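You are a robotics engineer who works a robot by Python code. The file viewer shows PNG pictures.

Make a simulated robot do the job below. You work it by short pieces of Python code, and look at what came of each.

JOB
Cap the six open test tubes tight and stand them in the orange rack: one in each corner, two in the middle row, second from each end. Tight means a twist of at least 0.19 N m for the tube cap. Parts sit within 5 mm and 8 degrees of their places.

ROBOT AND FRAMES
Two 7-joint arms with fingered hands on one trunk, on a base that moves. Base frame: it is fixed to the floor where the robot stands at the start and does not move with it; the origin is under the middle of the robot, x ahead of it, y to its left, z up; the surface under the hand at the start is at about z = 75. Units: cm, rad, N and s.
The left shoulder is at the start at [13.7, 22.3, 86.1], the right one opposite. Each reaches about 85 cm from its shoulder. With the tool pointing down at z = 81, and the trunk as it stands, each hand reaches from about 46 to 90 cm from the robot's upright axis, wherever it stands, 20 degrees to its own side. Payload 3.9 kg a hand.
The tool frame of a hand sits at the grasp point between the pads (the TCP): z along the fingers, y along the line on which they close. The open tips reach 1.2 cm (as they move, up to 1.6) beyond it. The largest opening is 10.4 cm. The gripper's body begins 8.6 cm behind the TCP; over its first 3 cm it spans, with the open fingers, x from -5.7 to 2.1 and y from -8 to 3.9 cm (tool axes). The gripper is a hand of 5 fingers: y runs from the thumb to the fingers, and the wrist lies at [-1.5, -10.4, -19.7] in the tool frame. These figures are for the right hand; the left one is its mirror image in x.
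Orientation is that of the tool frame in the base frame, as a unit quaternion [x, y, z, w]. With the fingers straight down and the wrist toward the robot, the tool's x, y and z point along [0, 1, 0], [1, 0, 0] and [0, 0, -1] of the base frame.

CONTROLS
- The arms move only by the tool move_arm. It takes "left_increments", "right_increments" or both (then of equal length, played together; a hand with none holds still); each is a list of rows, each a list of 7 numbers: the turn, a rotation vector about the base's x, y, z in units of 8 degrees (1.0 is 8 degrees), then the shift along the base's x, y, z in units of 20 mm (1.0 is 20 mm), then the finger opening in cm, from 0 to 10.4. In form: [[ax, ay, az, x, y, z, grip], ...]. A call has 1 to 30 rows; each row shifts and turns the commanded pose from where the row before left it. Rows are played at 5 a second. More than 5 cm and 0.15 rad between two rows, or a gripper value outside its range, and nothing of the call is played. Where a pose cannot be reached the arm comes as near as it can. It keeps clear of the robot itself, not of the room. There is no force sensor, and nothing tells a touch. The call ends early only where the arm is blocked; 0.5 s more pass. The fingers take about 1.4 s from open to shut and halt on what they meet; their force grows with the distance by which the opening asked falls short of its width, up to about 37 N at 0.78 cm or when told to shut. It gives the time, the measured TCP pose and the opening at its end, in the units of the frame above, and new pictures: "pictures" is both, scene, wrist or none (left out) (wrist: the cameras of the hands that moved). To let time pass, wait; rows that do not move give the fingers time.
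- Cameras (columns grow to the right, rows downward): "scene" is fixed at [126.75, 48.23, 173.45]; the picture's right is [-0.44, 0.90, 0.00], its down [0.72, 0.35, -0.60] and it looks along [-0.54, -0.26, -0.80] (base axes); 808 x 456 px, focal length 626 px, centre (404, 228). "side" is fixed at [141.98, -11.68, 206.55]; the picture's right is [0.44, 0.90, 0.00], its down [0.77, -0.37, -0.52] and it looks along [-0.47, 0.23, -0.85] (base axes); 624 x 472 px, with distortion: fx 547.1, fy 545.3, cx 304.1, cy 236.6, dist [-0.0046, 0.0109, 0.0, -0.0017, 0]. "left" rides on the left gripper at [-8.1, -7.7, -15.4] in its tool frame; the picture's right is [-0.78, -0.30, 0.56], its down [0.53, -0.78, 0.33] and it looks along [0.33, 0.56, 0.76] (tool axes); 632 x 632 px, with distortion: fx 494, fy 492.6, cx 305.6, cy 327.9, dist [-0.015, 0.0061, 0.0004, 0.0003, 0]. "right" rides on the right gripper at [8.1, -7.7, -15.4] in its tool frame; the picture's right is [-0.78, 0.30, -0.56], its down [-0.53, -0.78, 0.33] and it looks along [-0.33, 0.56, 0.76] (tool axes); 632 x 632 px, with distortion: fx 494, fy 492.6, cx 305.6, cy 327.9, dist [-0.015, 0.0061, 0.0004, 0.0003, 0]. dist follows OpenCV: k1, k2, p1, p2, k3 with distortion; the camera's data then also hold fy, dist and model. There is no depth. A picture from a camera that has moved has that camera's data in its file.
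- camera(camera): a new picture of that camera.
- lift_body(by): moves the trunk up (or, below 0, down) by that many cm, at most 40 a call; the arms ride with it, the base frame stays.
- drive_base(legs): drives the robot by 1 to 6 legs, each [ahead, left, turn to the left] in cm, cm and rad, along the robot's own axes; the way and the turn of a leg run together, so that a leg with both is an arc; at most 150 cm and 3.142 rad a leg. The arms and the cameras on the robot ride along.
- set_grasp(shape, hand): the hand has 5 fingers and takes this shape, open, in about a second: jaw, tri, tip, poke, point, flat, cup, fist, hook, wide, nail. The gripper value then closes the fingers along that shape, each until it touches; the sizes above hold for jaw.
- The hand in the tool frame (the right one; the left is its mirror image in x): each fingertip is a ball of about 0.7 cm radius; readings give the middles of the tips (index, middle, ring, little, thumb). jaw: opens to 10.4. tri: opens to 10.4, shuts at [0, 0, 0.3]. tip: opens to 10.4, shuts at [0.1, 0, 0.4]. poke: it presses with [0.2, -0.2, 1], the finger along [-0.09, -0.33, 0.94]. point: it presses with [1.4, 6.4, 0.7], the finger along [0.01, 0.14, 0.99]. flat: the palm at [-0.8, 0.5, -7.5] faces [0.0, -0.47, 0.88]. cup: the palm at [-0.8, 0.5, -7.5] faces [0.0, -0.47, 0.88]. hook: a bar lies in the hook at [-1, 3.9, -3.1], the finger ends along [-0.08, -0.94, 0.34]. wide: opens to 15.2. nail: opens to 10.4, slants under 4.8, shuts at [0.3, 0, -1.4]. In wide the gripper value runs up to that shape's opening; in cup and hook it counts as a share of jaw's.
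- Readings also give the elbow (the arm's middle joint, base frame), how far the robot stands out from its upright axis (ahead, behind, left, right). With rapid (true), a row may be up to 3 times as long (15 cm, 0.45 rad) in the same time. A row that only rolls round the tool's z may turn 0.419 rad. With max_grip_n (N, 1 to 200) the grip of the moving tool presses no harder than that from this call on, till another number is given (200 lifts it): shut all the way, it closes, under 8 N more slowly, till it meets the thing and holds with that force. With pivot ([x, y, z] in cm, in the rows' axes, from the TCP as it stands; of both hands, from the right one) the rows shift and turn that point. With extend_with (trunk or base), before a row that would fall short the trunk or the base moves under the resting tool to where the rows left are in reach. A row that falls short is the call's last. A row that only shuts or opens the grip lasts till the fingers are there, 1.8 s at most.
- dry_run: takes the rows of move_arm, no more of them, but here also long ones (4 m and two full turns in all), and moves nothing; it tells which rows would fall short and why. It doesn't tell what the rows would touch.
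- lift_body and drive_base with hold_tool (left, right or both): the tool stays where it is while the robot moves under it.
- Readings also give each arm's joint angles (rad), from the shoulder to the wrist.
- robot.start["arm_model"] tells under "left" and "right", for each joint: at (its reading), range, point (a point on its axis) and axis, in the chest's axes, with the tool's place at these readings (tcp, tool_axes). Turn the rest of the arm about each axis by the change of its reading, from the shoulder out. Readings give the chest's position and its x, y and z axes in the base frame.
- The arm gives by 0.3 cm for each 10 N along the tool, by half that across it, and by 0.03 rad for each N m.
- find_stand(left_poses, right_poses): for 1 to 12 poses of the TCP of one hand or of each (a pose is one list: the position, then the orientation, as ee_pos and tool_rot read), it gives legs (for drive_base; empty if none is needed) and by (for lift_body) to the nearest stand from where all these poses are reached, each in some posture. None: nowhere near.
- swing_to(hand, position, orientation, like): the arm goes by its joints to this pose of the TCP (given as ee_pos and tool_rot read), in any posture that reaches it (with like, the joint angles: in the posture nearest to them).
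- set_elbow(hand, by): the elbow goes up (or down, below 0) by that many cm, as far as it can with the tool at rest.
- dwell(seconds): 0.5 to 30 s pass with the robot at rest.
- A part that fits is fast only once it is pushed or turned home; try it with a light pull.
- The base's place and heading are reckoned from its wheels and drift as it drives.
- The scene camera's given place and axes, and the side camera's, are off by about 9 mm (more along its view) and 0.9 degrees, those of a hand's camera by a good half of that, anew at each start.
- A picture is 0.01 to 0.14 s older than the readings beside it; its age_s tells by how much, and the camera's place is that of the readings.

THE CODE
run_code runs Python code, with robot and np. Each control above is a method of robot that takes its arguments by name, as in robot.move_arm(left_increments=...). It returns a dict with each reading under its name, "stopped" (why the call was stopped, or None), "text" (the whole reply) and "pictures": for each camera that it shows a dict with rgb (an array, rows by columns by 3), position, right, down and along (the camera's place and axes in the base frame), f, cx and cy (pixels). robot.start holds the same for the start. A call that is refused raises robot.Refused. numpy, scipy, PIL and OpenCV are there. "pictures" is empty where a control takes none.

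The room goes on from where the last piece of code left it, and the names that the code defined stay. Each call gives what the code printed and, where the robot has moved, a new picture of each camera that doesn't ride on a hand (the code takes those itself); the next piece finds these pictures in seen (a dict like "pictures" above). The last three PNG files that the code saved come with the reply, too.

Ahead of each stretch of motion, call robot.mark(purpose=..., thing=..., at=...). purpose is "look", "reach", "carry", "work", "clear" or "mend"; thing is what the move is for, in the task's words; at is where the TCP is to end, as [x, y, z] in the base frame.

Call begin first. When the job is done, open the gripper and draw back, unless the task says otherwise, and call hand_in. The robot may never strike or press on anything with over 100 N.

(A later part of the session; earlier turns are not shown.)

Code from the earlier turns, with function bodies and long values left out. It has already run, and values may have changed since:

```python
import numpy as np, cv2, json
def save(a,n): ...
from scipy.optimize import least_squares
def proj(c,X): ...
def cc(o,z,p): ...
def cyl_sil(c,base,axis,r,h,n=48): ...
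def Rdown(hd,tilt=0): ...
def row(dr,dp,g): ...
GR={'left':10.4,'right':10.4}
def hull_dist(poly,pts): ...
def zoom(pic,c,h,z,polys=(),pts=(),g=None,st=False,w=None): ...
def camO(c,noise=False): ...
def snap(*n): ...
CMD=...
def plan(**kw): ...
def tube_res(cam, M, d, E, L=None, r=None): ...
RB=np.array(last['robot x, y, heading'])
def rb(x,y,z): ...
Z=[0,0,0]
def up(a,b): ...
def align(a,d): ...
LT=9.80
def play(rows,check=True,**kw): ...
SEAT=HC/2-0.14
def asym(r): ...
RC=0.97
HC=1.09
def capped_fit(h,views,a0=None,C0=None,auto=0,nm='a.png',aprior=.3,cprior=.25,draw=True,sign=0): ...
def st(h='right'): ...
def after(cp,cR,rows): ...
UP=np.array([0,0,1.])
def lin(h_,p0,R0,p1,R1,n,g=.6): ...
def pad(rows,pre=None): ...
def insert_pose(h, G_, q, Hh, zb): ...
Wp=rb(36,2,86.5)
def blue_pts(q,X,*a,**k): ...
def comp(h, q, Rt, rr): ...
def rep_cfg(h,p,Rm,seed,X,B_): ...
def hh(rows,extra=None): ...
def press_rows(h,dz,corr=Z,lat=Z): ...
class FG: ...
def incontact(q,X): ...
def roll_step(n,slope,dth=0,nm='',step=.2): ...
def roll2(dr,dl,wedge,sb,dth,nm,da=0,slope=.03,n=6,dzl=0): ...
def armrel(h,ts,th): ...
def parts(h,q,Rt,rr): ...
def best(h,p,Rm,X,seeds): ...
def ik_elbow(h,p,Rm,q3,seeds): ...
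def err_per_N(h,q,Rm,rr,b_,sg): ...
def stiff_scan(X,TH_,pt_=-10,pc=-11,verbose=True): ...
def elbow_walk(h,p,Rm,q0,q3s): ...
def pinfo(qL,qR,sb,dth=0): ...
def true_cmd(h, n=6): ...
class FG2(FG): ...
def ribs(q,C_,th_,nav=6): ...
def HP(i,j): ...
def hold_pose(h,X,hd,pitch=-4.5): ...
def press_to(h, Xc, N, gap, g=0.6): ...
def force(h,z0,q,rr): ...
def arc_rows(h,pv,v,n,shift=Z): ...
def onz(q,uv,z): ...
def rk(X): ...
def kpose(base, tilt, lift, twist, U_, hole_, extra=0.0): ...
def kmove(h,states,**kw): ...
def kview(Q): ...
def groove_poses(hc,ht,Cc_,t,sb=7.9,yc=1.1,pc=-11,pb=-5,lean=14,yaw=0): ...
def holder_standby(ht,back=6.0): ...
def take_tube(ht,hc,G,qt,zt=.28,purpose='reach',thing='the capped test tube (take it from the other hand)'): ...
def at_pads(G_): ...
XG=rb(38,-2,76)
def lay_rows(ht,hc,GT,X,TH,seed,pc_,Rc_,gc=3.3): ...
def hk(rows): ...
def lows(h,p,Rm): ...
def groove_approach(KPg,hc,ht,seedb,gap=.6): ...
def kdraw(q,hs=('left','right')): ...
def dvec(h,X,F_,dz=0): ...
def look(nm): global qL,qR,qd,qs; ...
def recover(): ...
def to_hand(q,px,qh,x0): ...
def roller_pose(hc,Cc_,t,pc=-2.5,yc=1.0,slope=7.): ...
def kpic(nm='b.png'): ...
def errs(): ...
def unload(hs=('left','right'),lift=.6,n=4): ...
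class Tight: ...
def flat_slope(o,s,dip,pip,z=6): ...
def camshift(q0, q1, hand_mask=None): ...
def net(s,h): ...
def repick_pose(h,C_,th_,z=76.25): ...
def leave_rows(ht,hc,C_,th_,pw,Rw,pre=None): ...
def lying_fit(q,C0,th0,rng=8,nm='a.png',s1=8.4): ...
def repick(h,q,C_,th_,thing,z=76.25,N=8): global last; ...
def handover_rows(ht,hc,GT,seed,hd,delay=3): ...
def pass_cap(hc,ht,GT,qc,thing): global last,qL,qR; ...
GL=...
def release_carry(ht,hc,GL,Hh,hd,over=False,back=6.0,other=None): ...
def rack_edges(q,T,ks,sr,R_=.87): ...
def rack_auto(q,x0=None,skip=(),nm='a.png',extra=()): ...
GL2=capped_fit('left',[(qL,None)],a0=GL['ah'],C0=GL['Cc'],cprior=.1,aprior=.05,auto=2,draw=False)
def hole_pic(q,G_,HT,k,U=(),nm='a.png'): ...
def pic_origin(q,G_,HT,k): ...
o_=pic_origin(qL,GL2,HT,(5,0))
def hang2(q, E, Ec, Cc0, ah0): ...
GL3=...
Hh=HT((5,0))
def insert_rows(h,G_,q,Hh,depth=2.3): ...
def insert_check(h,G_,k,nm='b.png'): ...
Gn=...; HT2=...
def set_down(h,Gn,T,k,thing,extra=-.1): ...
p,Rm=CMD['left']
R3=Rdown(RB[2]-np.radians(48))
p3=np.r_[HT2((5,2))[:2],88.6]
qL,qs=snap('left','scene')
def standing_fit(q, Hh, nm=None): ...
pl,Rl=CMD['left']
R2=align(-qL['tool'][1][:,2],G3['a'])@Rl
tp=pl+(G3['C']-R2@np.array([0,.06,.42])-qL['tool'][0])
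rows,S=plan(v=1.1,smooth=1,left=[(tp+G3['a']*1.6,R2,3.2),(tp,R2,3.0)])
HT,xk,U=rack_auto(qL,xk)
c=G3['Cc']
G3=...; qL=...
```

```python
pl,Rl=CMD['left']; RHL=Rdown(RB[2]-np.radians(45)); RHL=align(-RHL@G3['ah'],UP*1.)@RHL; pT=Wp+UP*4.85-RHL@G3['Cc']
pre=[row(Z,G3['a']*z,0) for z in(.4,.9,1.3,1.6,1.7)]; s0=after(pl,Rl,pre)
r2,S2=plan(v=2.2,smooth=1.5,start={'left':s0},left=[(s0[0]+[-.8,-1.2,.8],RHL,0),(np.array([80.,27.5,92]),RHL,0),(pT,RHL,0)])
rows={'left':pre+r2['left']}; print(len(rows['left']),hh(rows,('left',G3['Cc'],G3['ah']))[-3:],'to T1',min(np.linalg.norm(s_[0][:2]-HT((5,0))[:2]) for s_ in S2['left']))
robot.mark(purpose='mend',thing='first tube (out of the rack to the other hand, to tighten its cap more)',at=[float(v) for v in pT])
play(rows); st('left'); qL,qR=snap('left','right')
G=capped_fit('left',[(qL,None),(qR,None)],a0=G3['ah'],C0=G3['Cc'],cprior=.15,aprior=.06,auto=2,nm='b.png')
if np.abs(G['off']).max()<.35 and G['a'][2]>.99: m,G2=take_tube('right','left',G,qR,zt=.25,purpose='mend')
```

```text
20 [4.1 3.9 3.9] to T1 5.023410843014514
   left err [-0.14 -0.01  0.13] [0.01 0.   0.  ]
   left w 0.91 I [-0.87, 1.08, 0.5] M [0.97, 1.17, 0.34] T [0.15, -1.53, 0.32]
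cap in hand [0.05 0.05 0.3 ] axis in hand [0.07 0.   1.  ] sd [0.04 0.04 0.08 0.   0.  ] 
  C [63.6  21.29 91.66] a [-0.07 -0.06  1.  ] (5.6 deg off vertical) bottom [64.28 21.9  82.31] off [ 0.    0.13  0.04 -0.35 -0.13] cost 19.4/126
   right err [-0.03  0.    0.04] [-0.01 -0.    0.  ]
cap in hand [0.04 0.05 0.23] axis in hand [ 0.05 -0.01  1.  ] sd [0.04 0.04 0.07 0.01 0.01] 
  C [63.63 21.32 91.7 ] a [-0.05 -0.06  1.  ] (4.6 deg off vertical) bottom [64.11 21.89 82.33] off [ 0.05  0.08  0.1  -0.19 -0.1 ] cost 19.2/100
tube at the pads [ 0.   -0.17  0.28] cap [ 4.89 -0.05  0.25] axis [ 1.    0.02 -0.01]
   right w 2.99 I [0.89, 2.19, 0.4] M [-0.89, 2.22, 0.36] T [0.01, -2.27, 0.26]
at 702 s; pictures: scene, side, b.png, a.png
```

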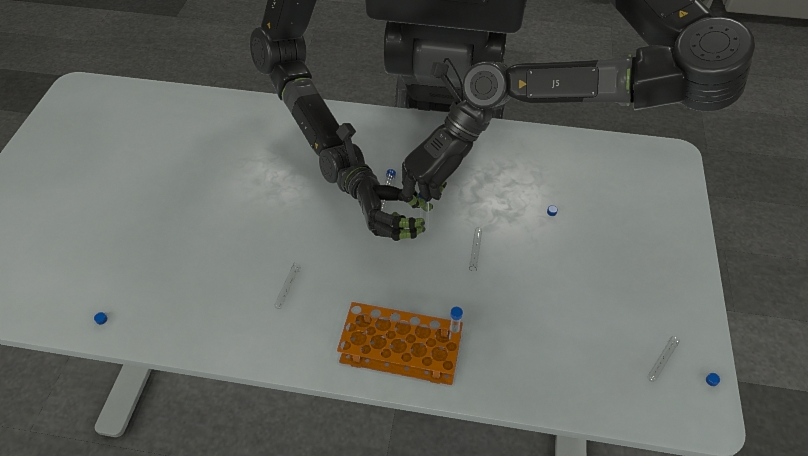

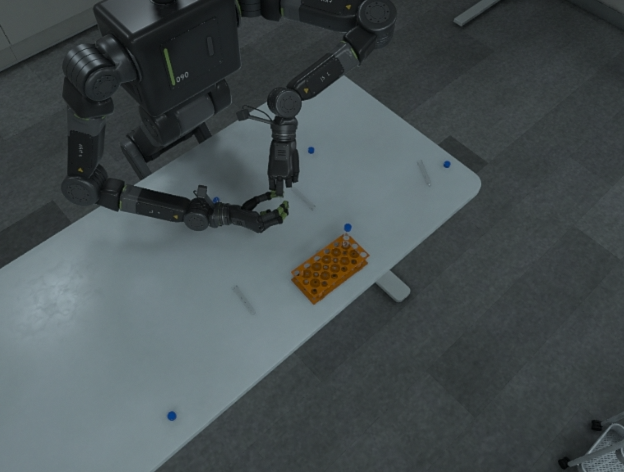

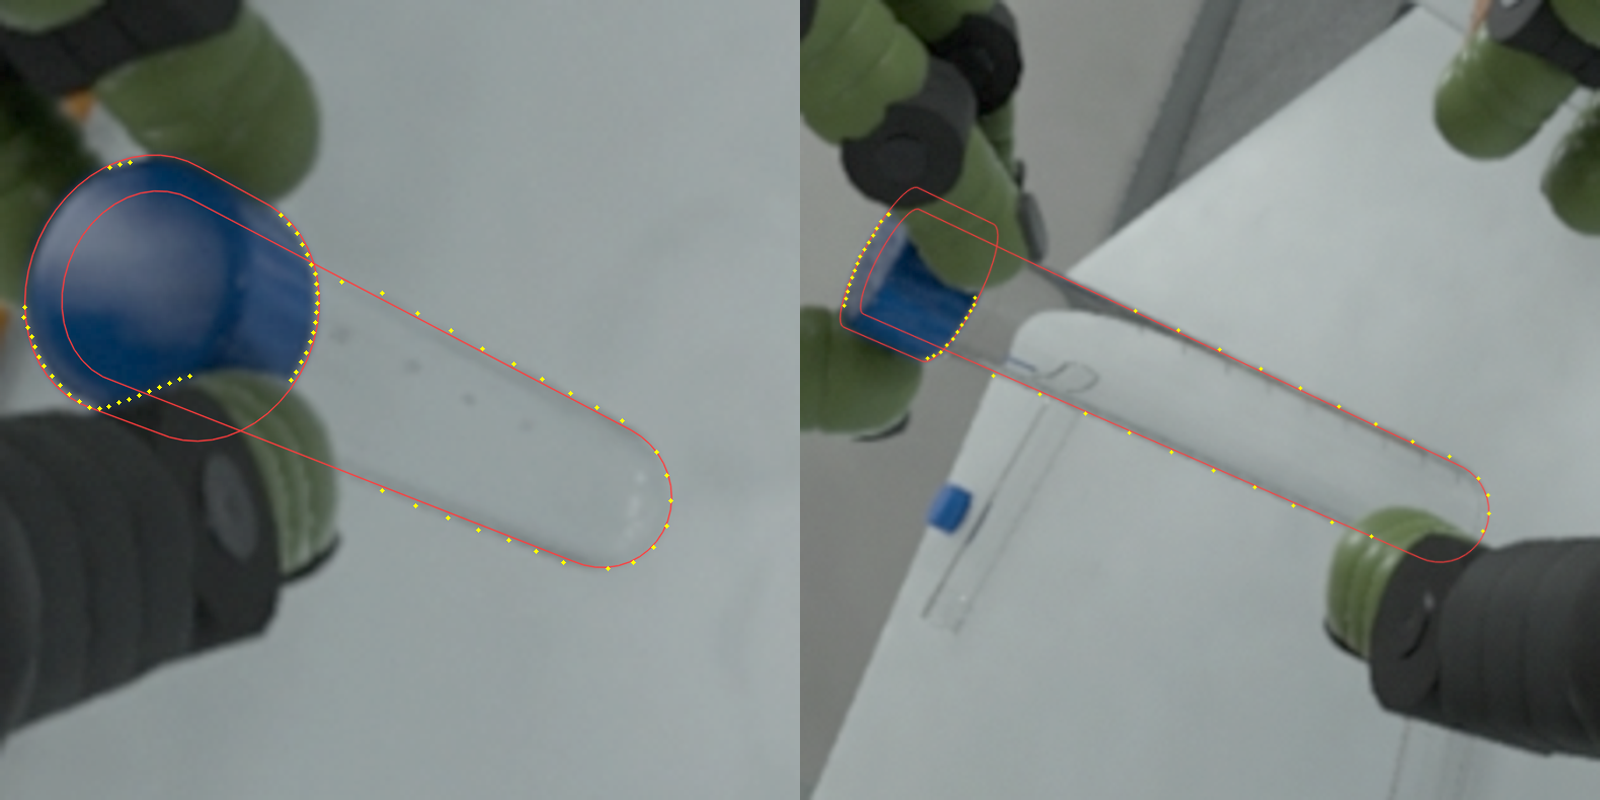

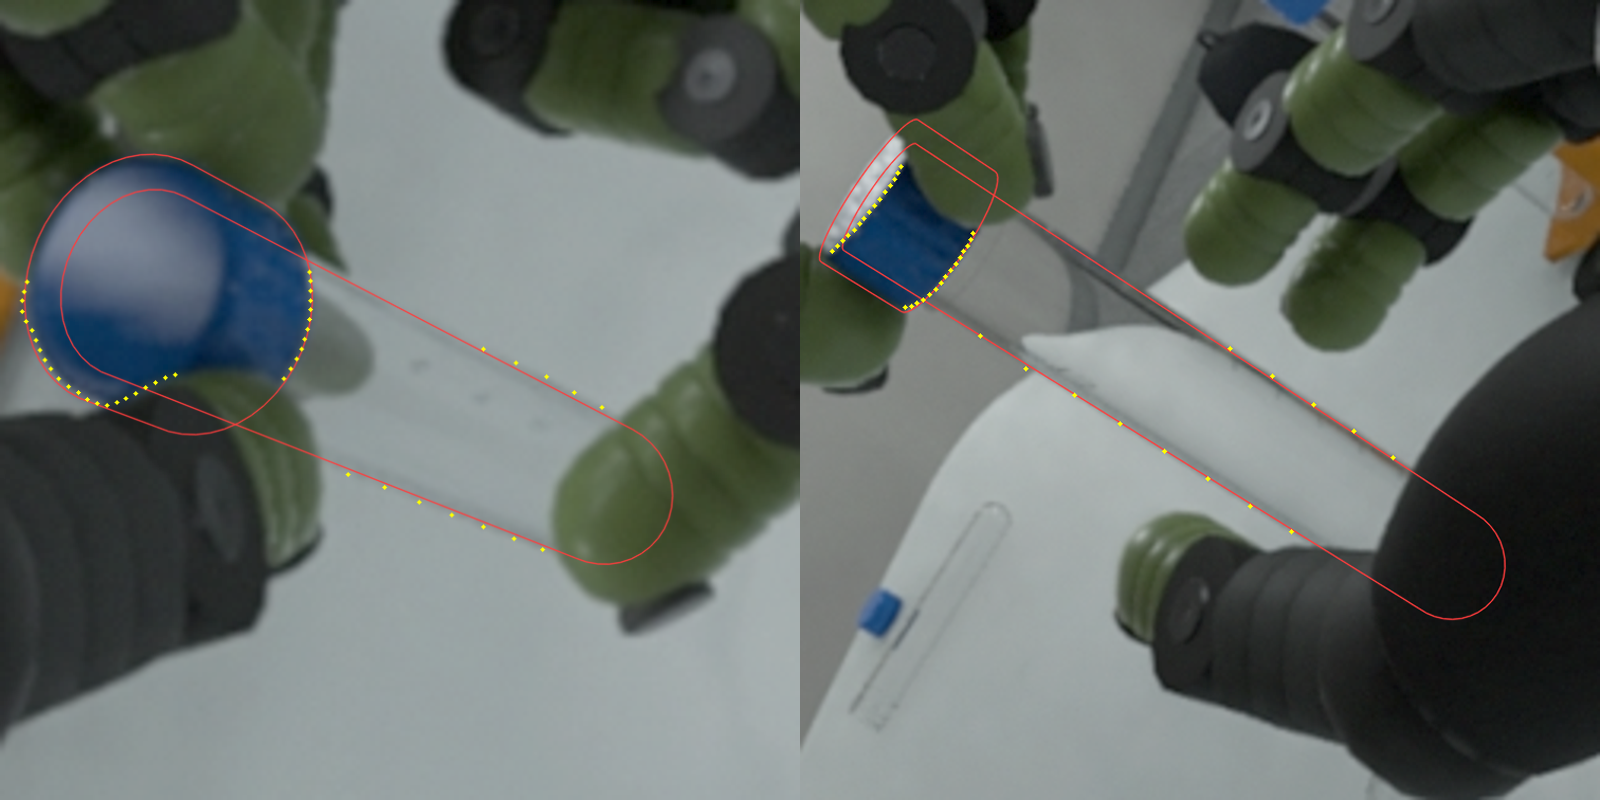

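```python
play({'right':[row(Z,Z,0)]},free=False,max_grip_n=8); last=robot.dwell(seconds=.6); st('right'); st('left')
qL,qR=snap('left','right')
GT=capped_fit('right',[(qR,None),(qL,None)],a0=[-1,0,0],C0=[4.88,-.15,.25],cprior=.25,aprior=.03,auto=2,nm='b.png'); m=at_pads(GT); print(m)
def held_ok(h): t=np.array(last[h+'_fingertips']); w=(t[0,1]+t[1,1])/2-t[4,1]; print('pad gap %.2f'%w); return 2.3<w<2.85
def free_cap(hc,ht,GT):
    robot.mark(purpose='clear',thing='let go of the cap',at=[float(v) for v in CMD[hc][0]+UP*3.6])
    play({hc:[row(Z,Z,3.3)]},free=False); play({hc:[row(Z,GT['a']*z,3.3) for z in(.7,1.3,1.6)]}); st(ht)
    qt,qc=snap(ht,hc); G_=capped_fit(ht,[(qt,None),(qc,None)],a0=GT['ah'],C0=GT['Cc'],cprior=.2,aprior=.03,auto=2); print(at_pads(G_)); return G_
if held_ok('right') and m[2]<.5:
    GT=free_cap('left','right',GT); THG=RB[2]+np.radians(100)
    rows,pl_,Rl_=lay_rows('right','left',GT,XG,THG,[1.2,.55,-2.,1.95,.3,-1.1,1.9],rb(37,14.5,87),Rdown(THG-np.pi/2))
```

```text
right err [-0.05 -0.03  0.05] [-0.01 -0.    0.  ]
   right w 1.08 I [0.79, 1.35, 0.35] M [-0.77, 1.27, 0.39] T [-0.01, -1.33, 0.34]
   left w 0.96 I [-0.87, 1.08, 0.5] M [0.9, 1.24, 0.43] T [0.15, -1.53, 0.32]
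cap in hand [ 4.88 -0.02  0.33] axis in hand [-1.    0.01  0.02] sd [0.04 0.05 0.1  0.01 0.01] 
  C [63.57 21.3  91.61] a [-0.08 -0.08  0.99] (6.5 deg off vertical) bottom [64.35 22.03 82.27] off [-0.1  -0.02 -0.06 -0.12 -0.12] cost 12.7/86
[0.   0.03 0.43]
pad gap 2.64
   left err [-0.04 -0.05  0.  ] [0.01 0.   0.  ]
   left err [0.18 0.07 0.06] [ 0.01  0.   -0.  ]
   right w 1.06 I [0.94, 1.22, 0.38] M [-0.9, 1.21, 0.36] T [0.01, -1.36, 0.28]
cap in hand [4.92 0.12 0.23] axis in hand [-1.   -0.04  0.02] sd [0.02 0.05 0.1  0.   0.01] 
  C [63.76 21.28 91.71] a [-0.03 -0.07  1.  ] (4.4 deg off vertical) bottom [64.04 21.95 82.33] off [ 0.03 -0.08 -0.07  0.06 -0.21] cost 12.4/160
[ 0.   -0.09  0.33]
[ 1.32  0.56 -2.05  2.02  0.34 -1.14  1.73] True
17 9 every row is in reach [ 5.9  5.2  4.2  3.8  4.7  6.3  8.4 10.7 11.7 11.1 10.   8.9  7.7  6.6  5.6  4.8  4.3  4.5  5.7  6.4] tube low [78.8 78.6 78.4 78.3 78.2 77.9 76.6 75.8] hand low 78.35134472215059
at 707 s; pictures: scene, side, b.png, a.png
```

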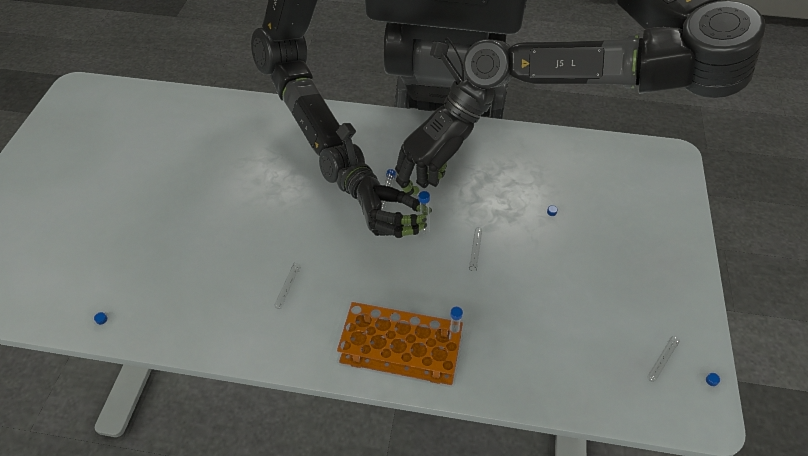

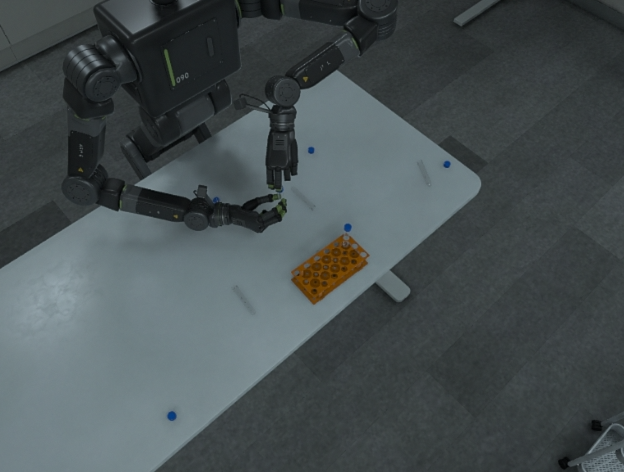

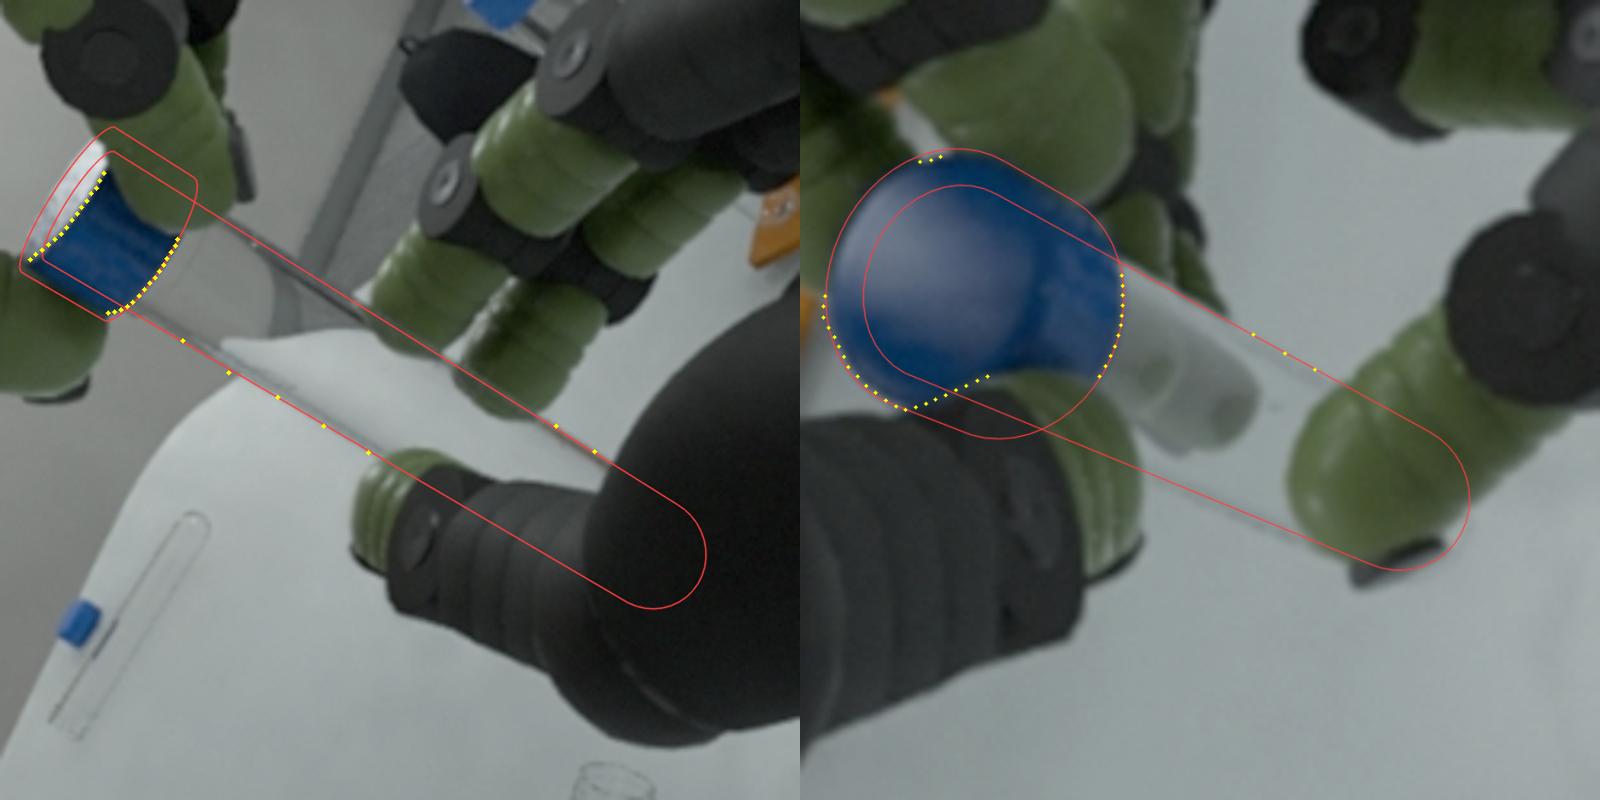

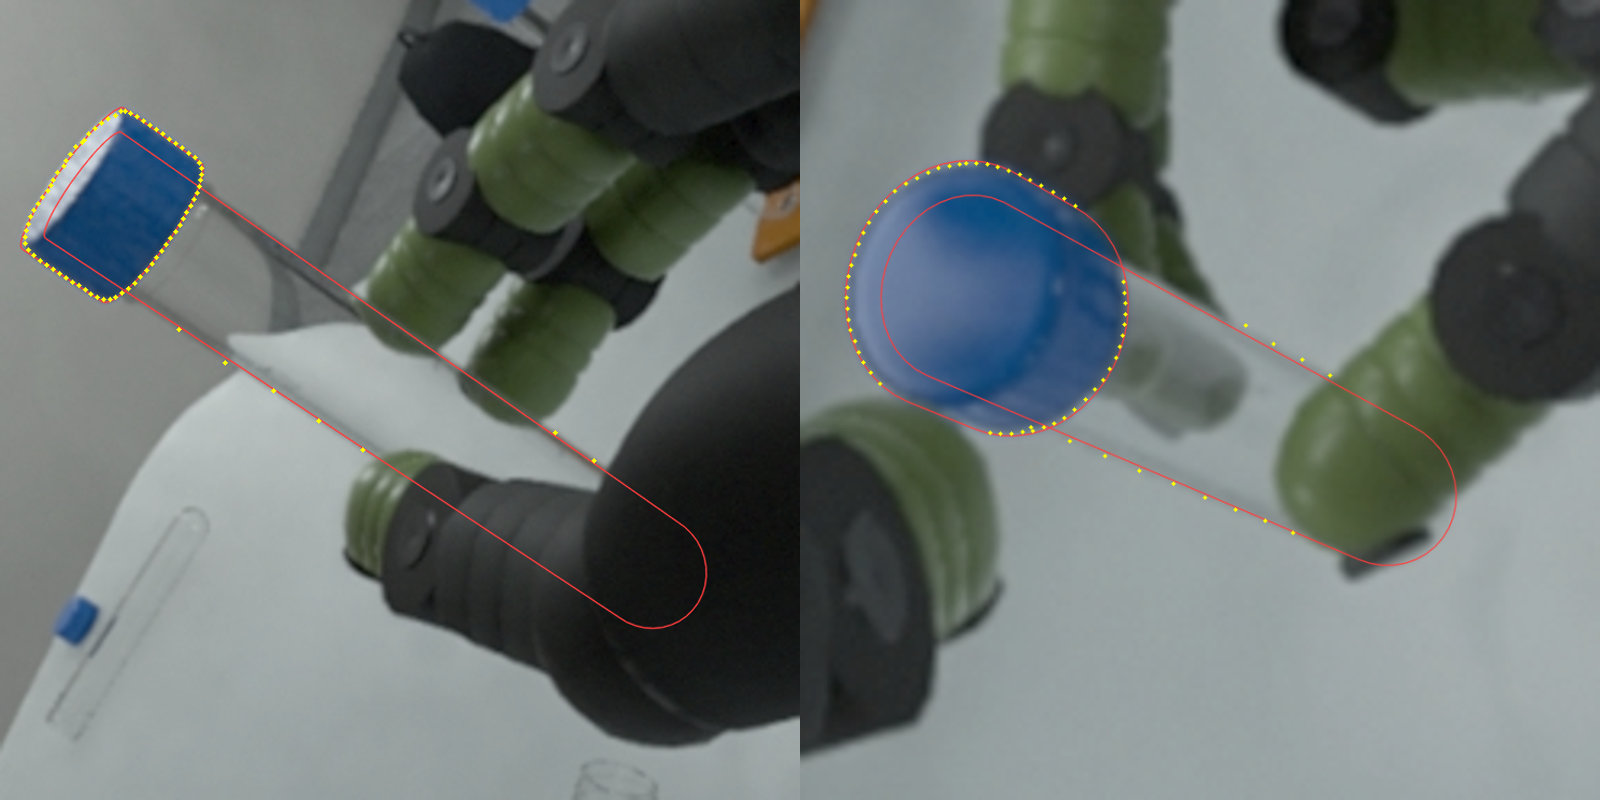

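```python
def lay_down(ht,hc,rows,pl_,GT,X,TH,thing):
    global last
    robot.mark(purpose='carry',thing=thing+' (lay it on the table to tighten its cap)',at=[float(v) for v in pl_])
    r=dict(rows); r[ht]=r[ht]+[row(Z,-UP*.66*f,0) for f in(.5,.33,.17)]; play(pad(r),free=False); st(ht)
    robot.mark(purpose='clear',thing='let go of the '+thing+' on the table',at=[float(v) for v in CMD[ht][0]+UP*3])
    play({ht:[row(Z,Z,g) for g in(1.2,2.0,3.2)]},free=False); play({ht:[row(Z,UP*z,3.2) for z in(.6,1.2,1.4)]})
    q=snap(ht); return lying_fit(q,X,TH,s1=7.5)
CT,thT=lay_down('right','left',rows,pl_,GT,XG,THG,'first tube')
print(last['right_joint angles'],last['left_joint angles'])
```

```text
right err [-0.08  0.18  0.03] [0. 0. 0.]
   left err [0.05 0.01 0.04] [ 0. -0. -0.]
   right w 0.85 I [0.94, 1.22, 0.38] M [-1.02, 1.17, 0.45] T [0.0, -1.31, 0.34]
   right err [-0.05  0.16 -0.01] [0. 0. 0.]
   right err [-0.    0.1   0.03] [0. 0. 0.]
cap [66.71 18.01 76.09] th 116.0
[0.972, 0.642, -1.641, 2.019, 0.286, -1.232, 1.403] [1.354, 0.742, -1.894, 2.279, 0.485, -1.51, 1.887]
at 715 s; pictures: scene, side, a.png
```

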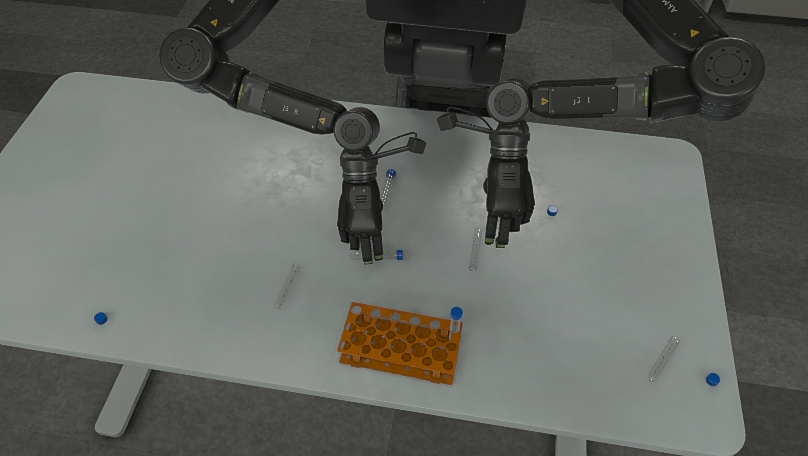

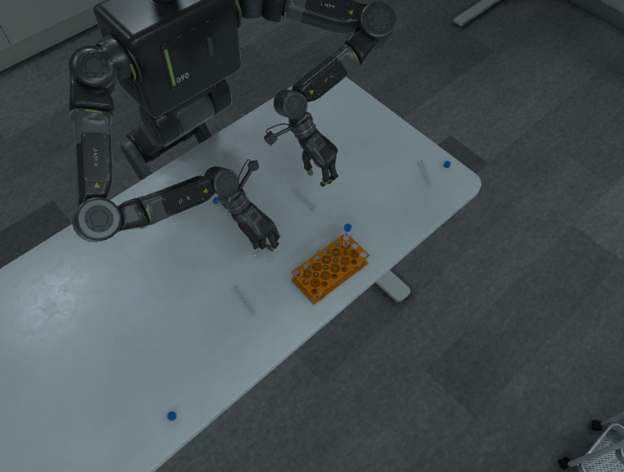

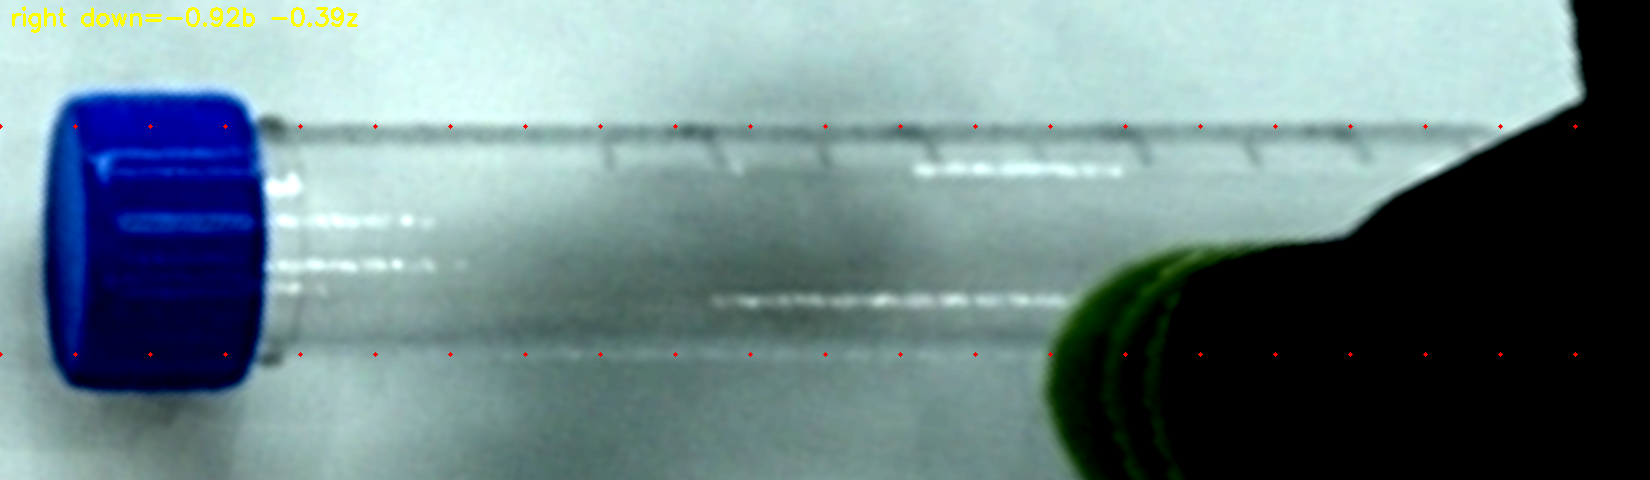

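```python
def start_tight(hc,ht,C_,th_,thing,**kw):
    global last
    for h in(ht,hc):
        if last[h+'_shape']!='hook': last=robot.set_grasp(shape='hook',hand=h); GR[h]=10.4
    T=Tight(hc,ht,C_,th_,**kw); rows=groove_approach(T.P,hc,ht,None); rows=pad(rows,{hc:3}); g=hk(rows); print(g)
    if g.min()<1.2: raise RuntimeError('too near')
    robot.mark(purpose='reach',thing=thing+' (knuckle groove on its end, knuckle on its cap)',at=[float(v) for v in T.P[ht][0]+UP*.6])
    play(rows,free=False,max_grip_n=200); T.snap(); T.hov={h:T.q[h]['tool'][0]-CMD[h][0] for h in(hc,ht)}; st(hc); st(ht)
    C2,t2=lying_fit(T.q[hc],C_,th_,rng=4,s1=6.5,nm=None); print('moved',np.round(T.B@(C2-C_),2),'turned %.1f'%np.degrees(t2-th_)); T.ok=np.linalg.norm(C2-C_)<.45 and abs(t2-th_)<.045 and max(last[h+'_grip_width'] for h in(hc,ht))<.5
    return T
TT=start_tight('left','right',CT,thT,'first tube',yaw=3)
if TT.ok: TT.press(pre=1)
TT.pics()
```

```text
15 every row is in reach [4.3 4.  3.7 3.6 3.9 4.3 4.7 5.1 5.2 4.7 4.3 3.9 3.1 2.7 2.8 2.9]
[ 1.54  0.57 -2.52  1.55  0.32  0.35  0.41  1.  ] [ 1.08  0.12 -1.93  1.69  0.43 -1.62  2.05  1.  ]
[4.3 5.  6.6 8.4 9.2 9.2 9.3 9.5 9.2 8.6 8.  7.4 6.9 6.3 5.2 4.  3.1 2.9 2.9]
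   right err [ 0.02  0.04 -0.06] [-0.   -0.01  0.  ]
   left err [-0.02 -0.13  0.03] [-0. -0. -0.]
   left w 0.21 I [-0.72, 0.19, -5.2] M [1.01, 0.11, -4.97] T [-4.88, 4.94, -4.1]
   right w 0.23 I [0.68, 0.22, -5.13] M [-1.03, 0.08, -5.07] T [5.04, 4.79, -4.2]
cap [66.76 18.07 76.09] th 116.0
moved [ 0.03  0.07 -0.  ] turned 0.0
2.9
   left err [ 0.58 -0.38  1.97] [-0.01 -0.04 -0.  ]
   right err [-0.03  0.49  2.03] [0.04 0.01 0.  ]
  pressed left  err [-0.61  0.43  1.98] mrad [-29. -24.  -4.] force (a,b,z) [ 1.  1. 46.] at [ 0.05  0.15 -0.31] tips [[-0.78, 0.24, -5.5], [1.01, 0.11, -4.97], [2.7, -0.11, -5.43]]
  pressed right err [0.49 0.18 2.11] mrad [-8. 42.  2.] force (a,b,z) [ 4. -3. 51.] at [ 0.09 -0.1  -0.23] tips [[0.68, 0.22, -5.13], [-0.88, 0.23, -5.02], [-2.64, -0.06, -5.38]]
at 725 s; pictures: scene, side, a.png, b.png
```

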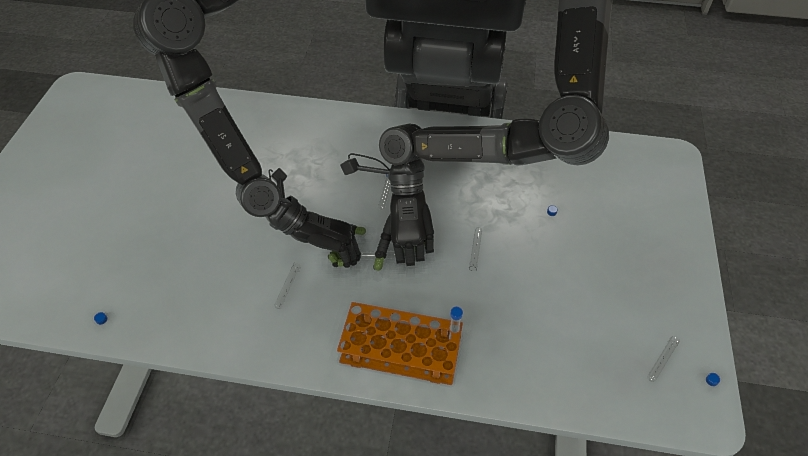

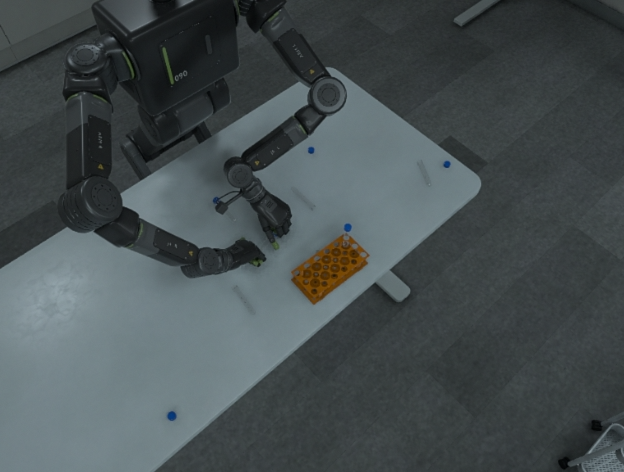

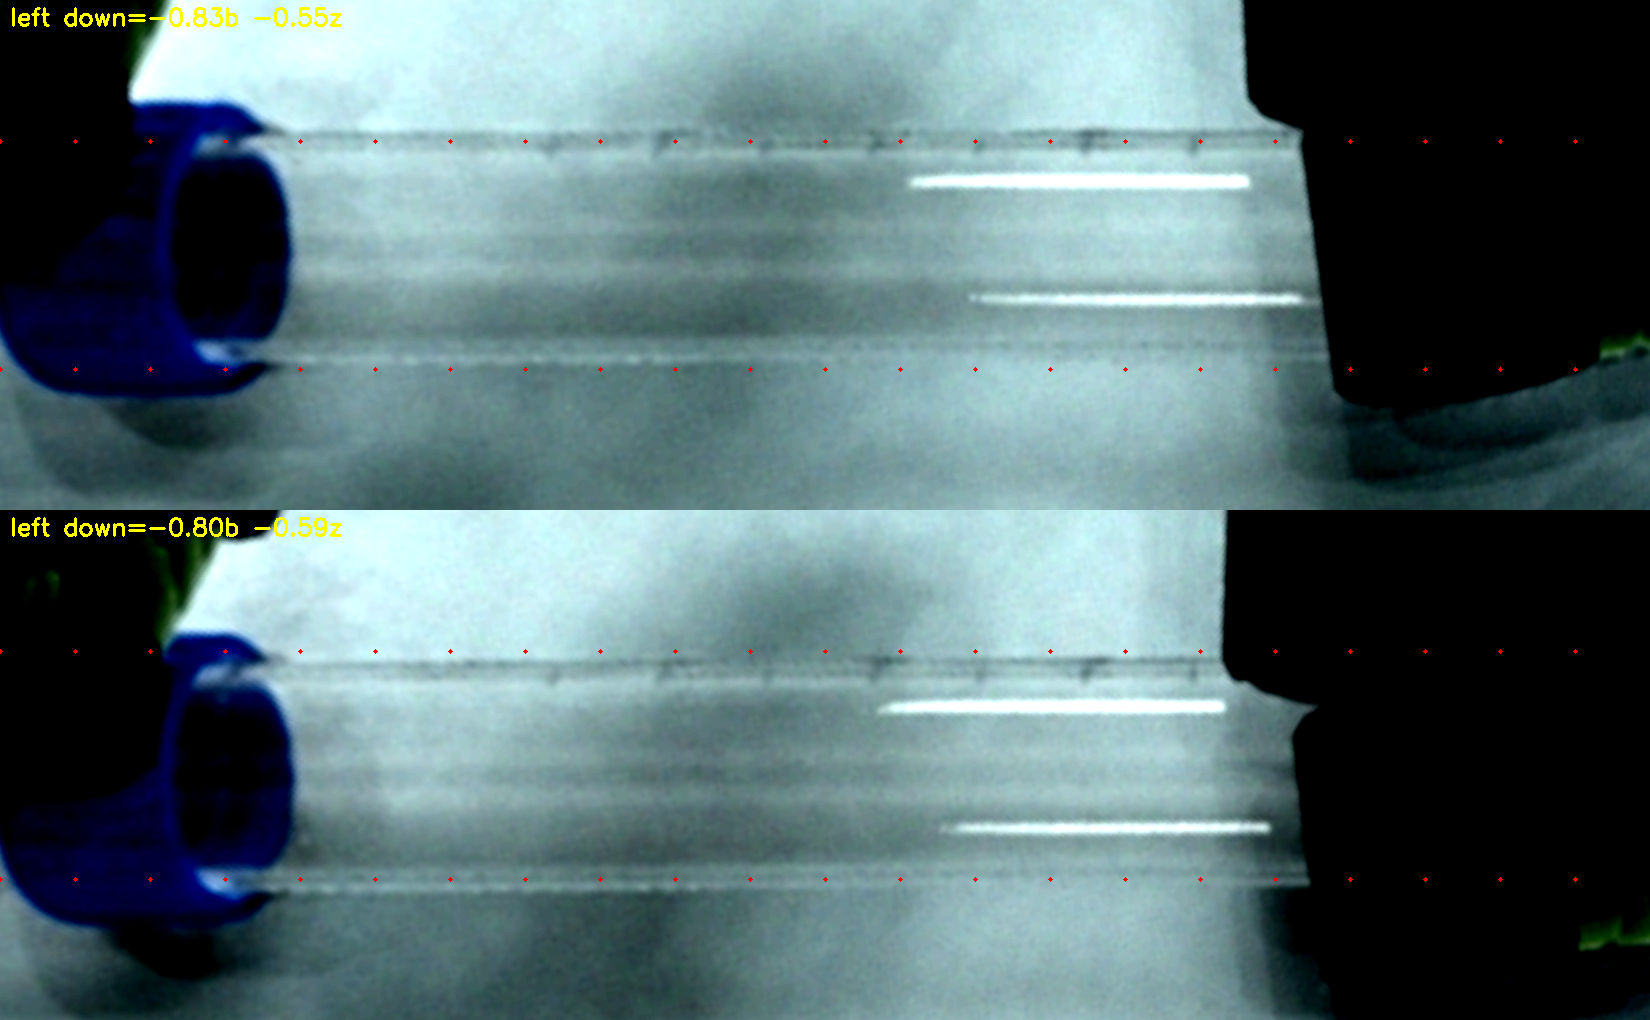

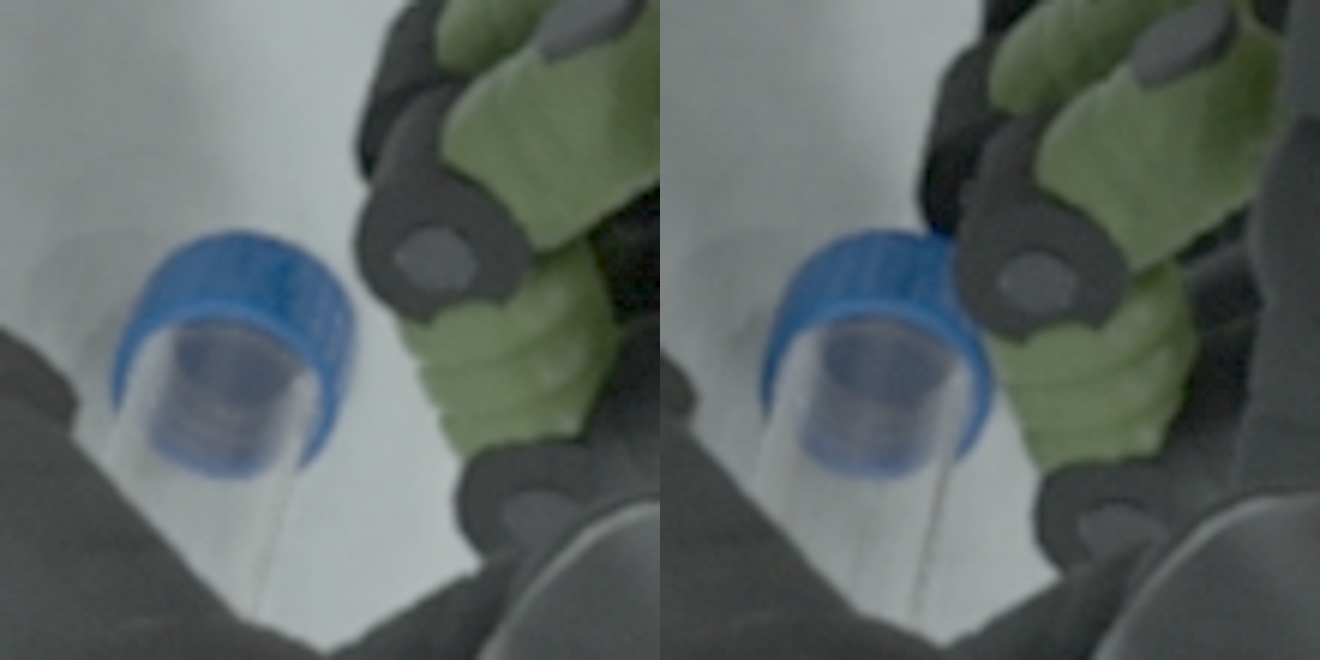

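```python
TT.roll(Fb=16,db=.2,dc=1.05,ub=.04); print(last['stopped']); TT.pics(2)
```

```text
right err [-0.8   0.33  2.1 ] [0.05 0.01 0.02]
   left err [0.98 0.15 2.3 ] [-0.01 -0.05  0.01]
  rolled left  err [-0.32  0.98  2.37] mrad [-39. -26.   6.] force (a,b,z) [ 6. 11. 57.] at [ 0.13 -1.01 -0.01] tips [[-0.76, -0.04, -5.21], [1.01, 0.11, -4.97], [2.7, -0.11, -5.43]]
  rolled right err [ 0.66 -0.59  2.13] mrad [-9. 53. 17.] force (a,b,z) [  6. -23.  54.] at [ 0.25 -0.42 -0.21] tips [[0.82, 0.19, -5.23], [-0.99, 0.08, -4.98], [-2.64, -0.06, -5.38]]
None
at 728 s; pictures: scene, side, a.png, b.png
```

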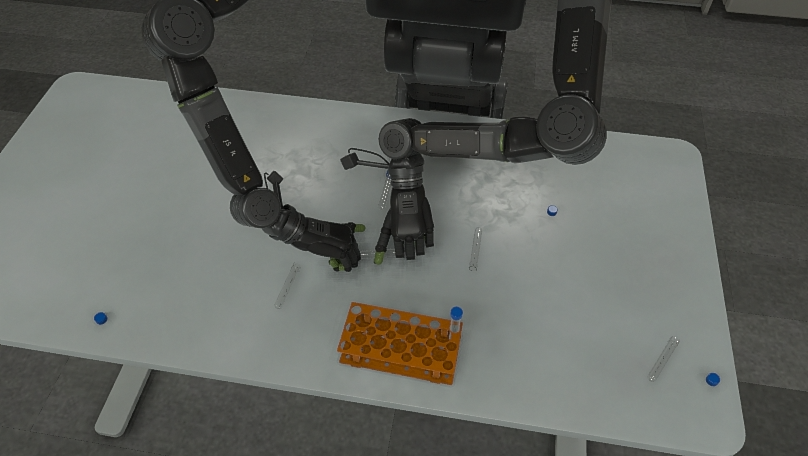

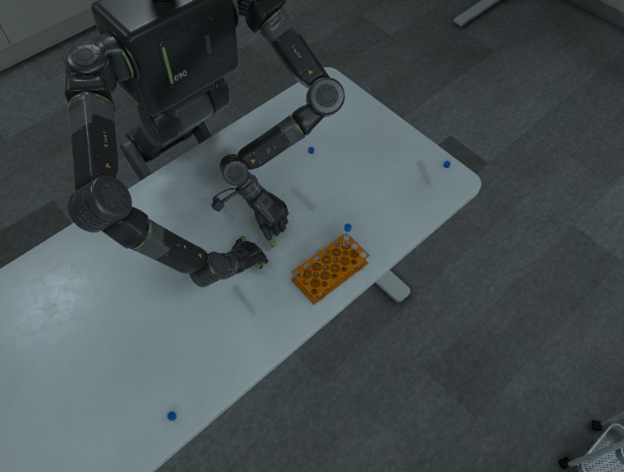

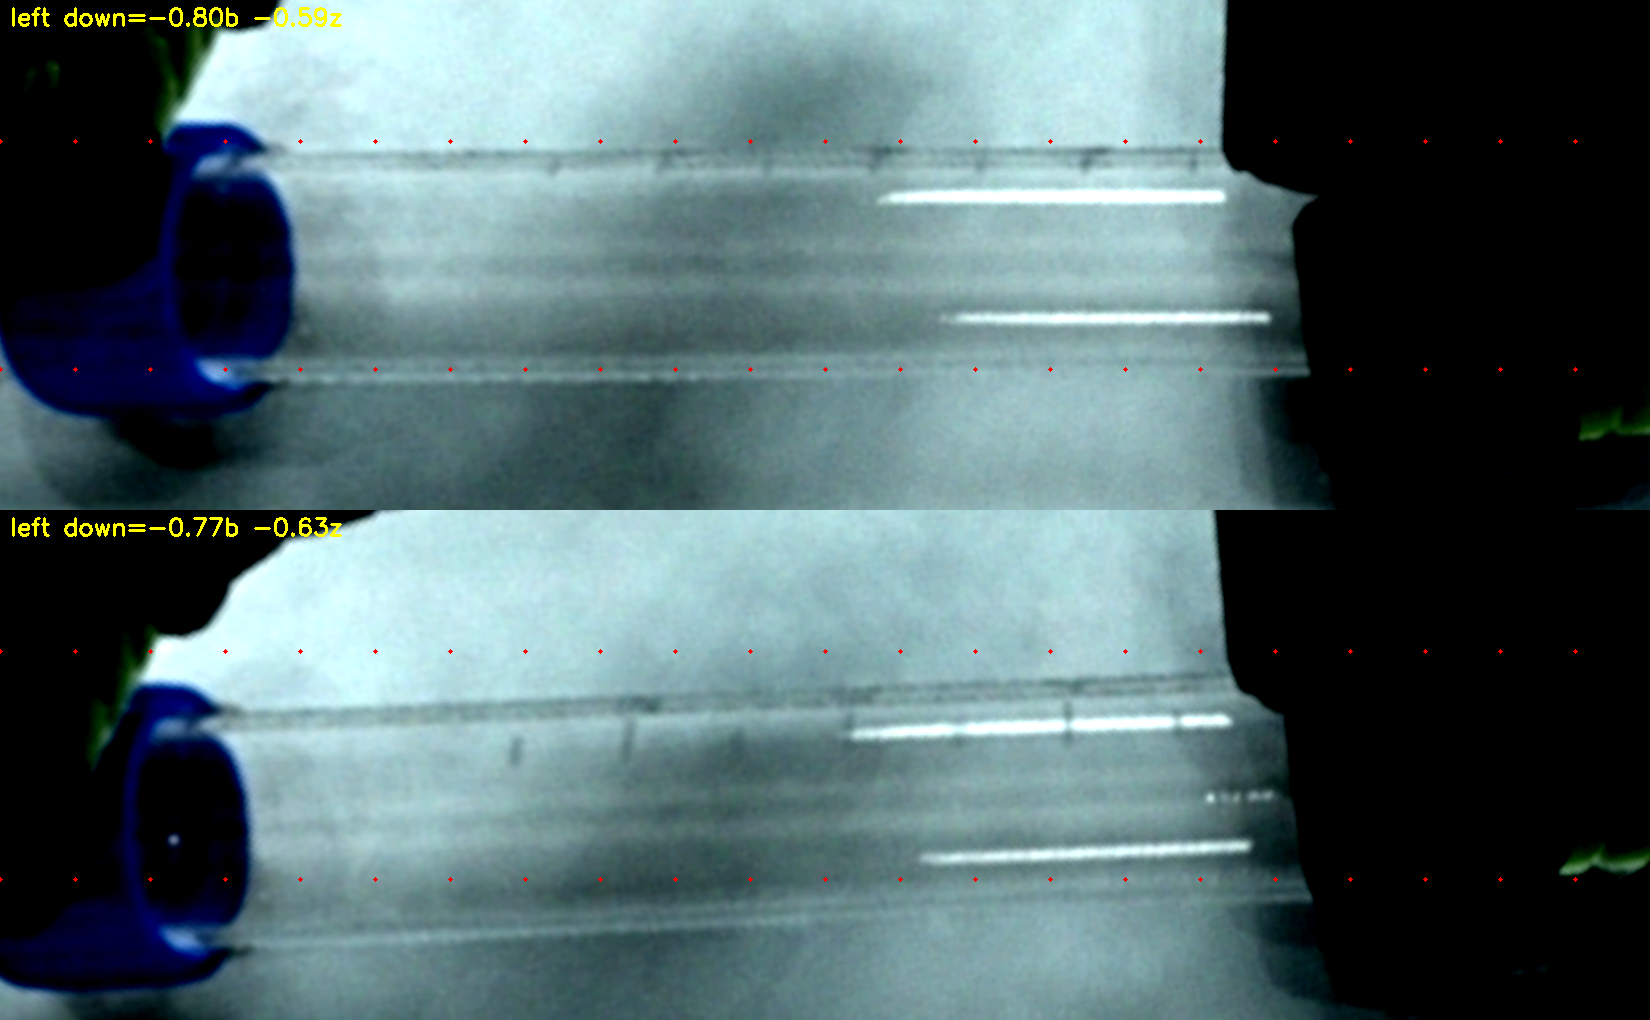

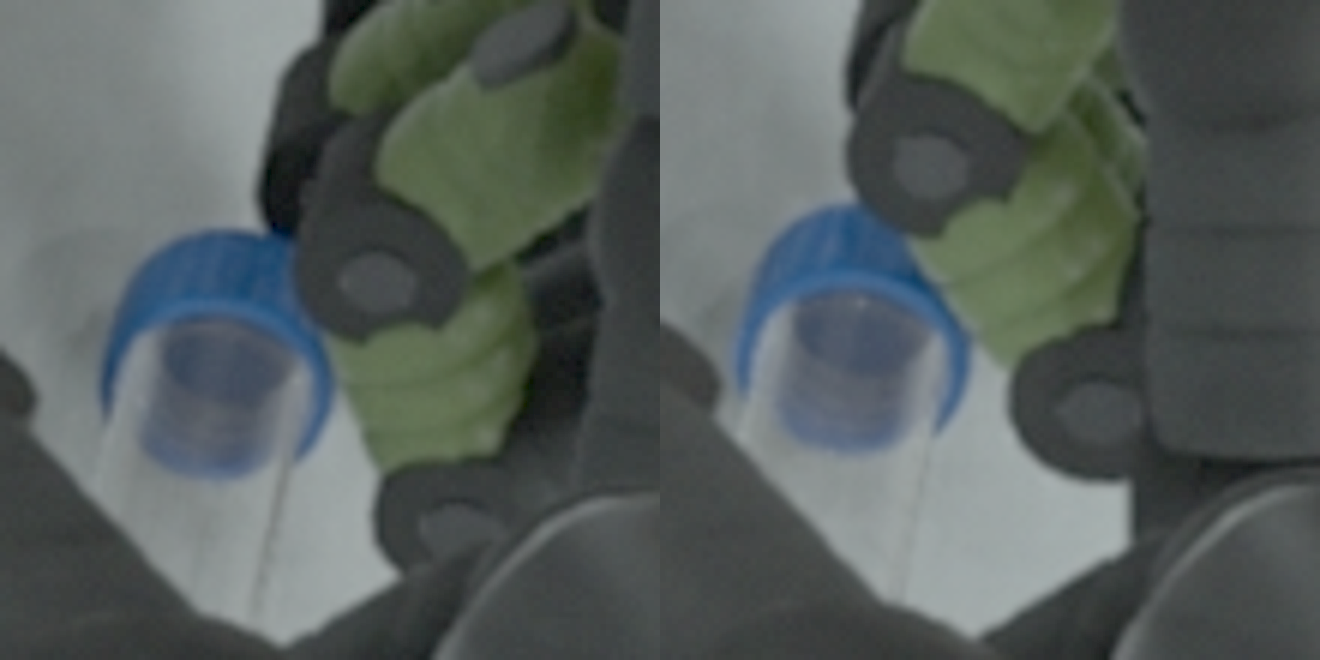

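```python
def end_tight(T,pw,Rw,thing,dth=3.5,db=-.5):
    global last
    C_=T.C+T.b*db+T.a*.15; th_=T.th+np.radians(dth)
    rows,pg,Rg=leave_rows(T.ht,T.hc,C_,th_,pw,Rw,pre=T.off(lift=.5))
    robot.mark(purpose='reach',thing=thing+' (pick it up again, cap tight)',at=[float(v) for v in pg]); play(rows,free=False)
    for h in(T.ht,T.hc): last=robot.set_grasp(shape='tri',hand=h); GR[h]=10.4
    q=snap(T.ht); C_,th_=lying_fit(q,C_,th_,nm='b.png'); return q,C_,th_
qR,CT,thT=end_tight(TT,rb(36,15,92),Rdown(RB[2]-np.radians(20)),'first tube')
```

```text
14 10 every row is in reach [ 3.5  3.2  2.9  2.7  2.6  2.6  2.6  3.5  5.1  6.5  8.   9.  10.5 12.4 13.8 14.2 13.7 11.9 10.6  9.9]
[ 1.36  0.55 -2.09  2.03  0.35 -1.11  1.73  1.  ] [ 1.59  0.97 -1.96  2.38  0.63 -1.07  1.35  1.  ]
   right err [-0.   -0.01 -0.06] [0. 0. 0.]
   left err [ 0.01 -0.19  0.13] [-0. -0. -0.]
cap [66.25 17.77 76.09] th 119.3
at 735 s; pictures: scene, side, b.png
```

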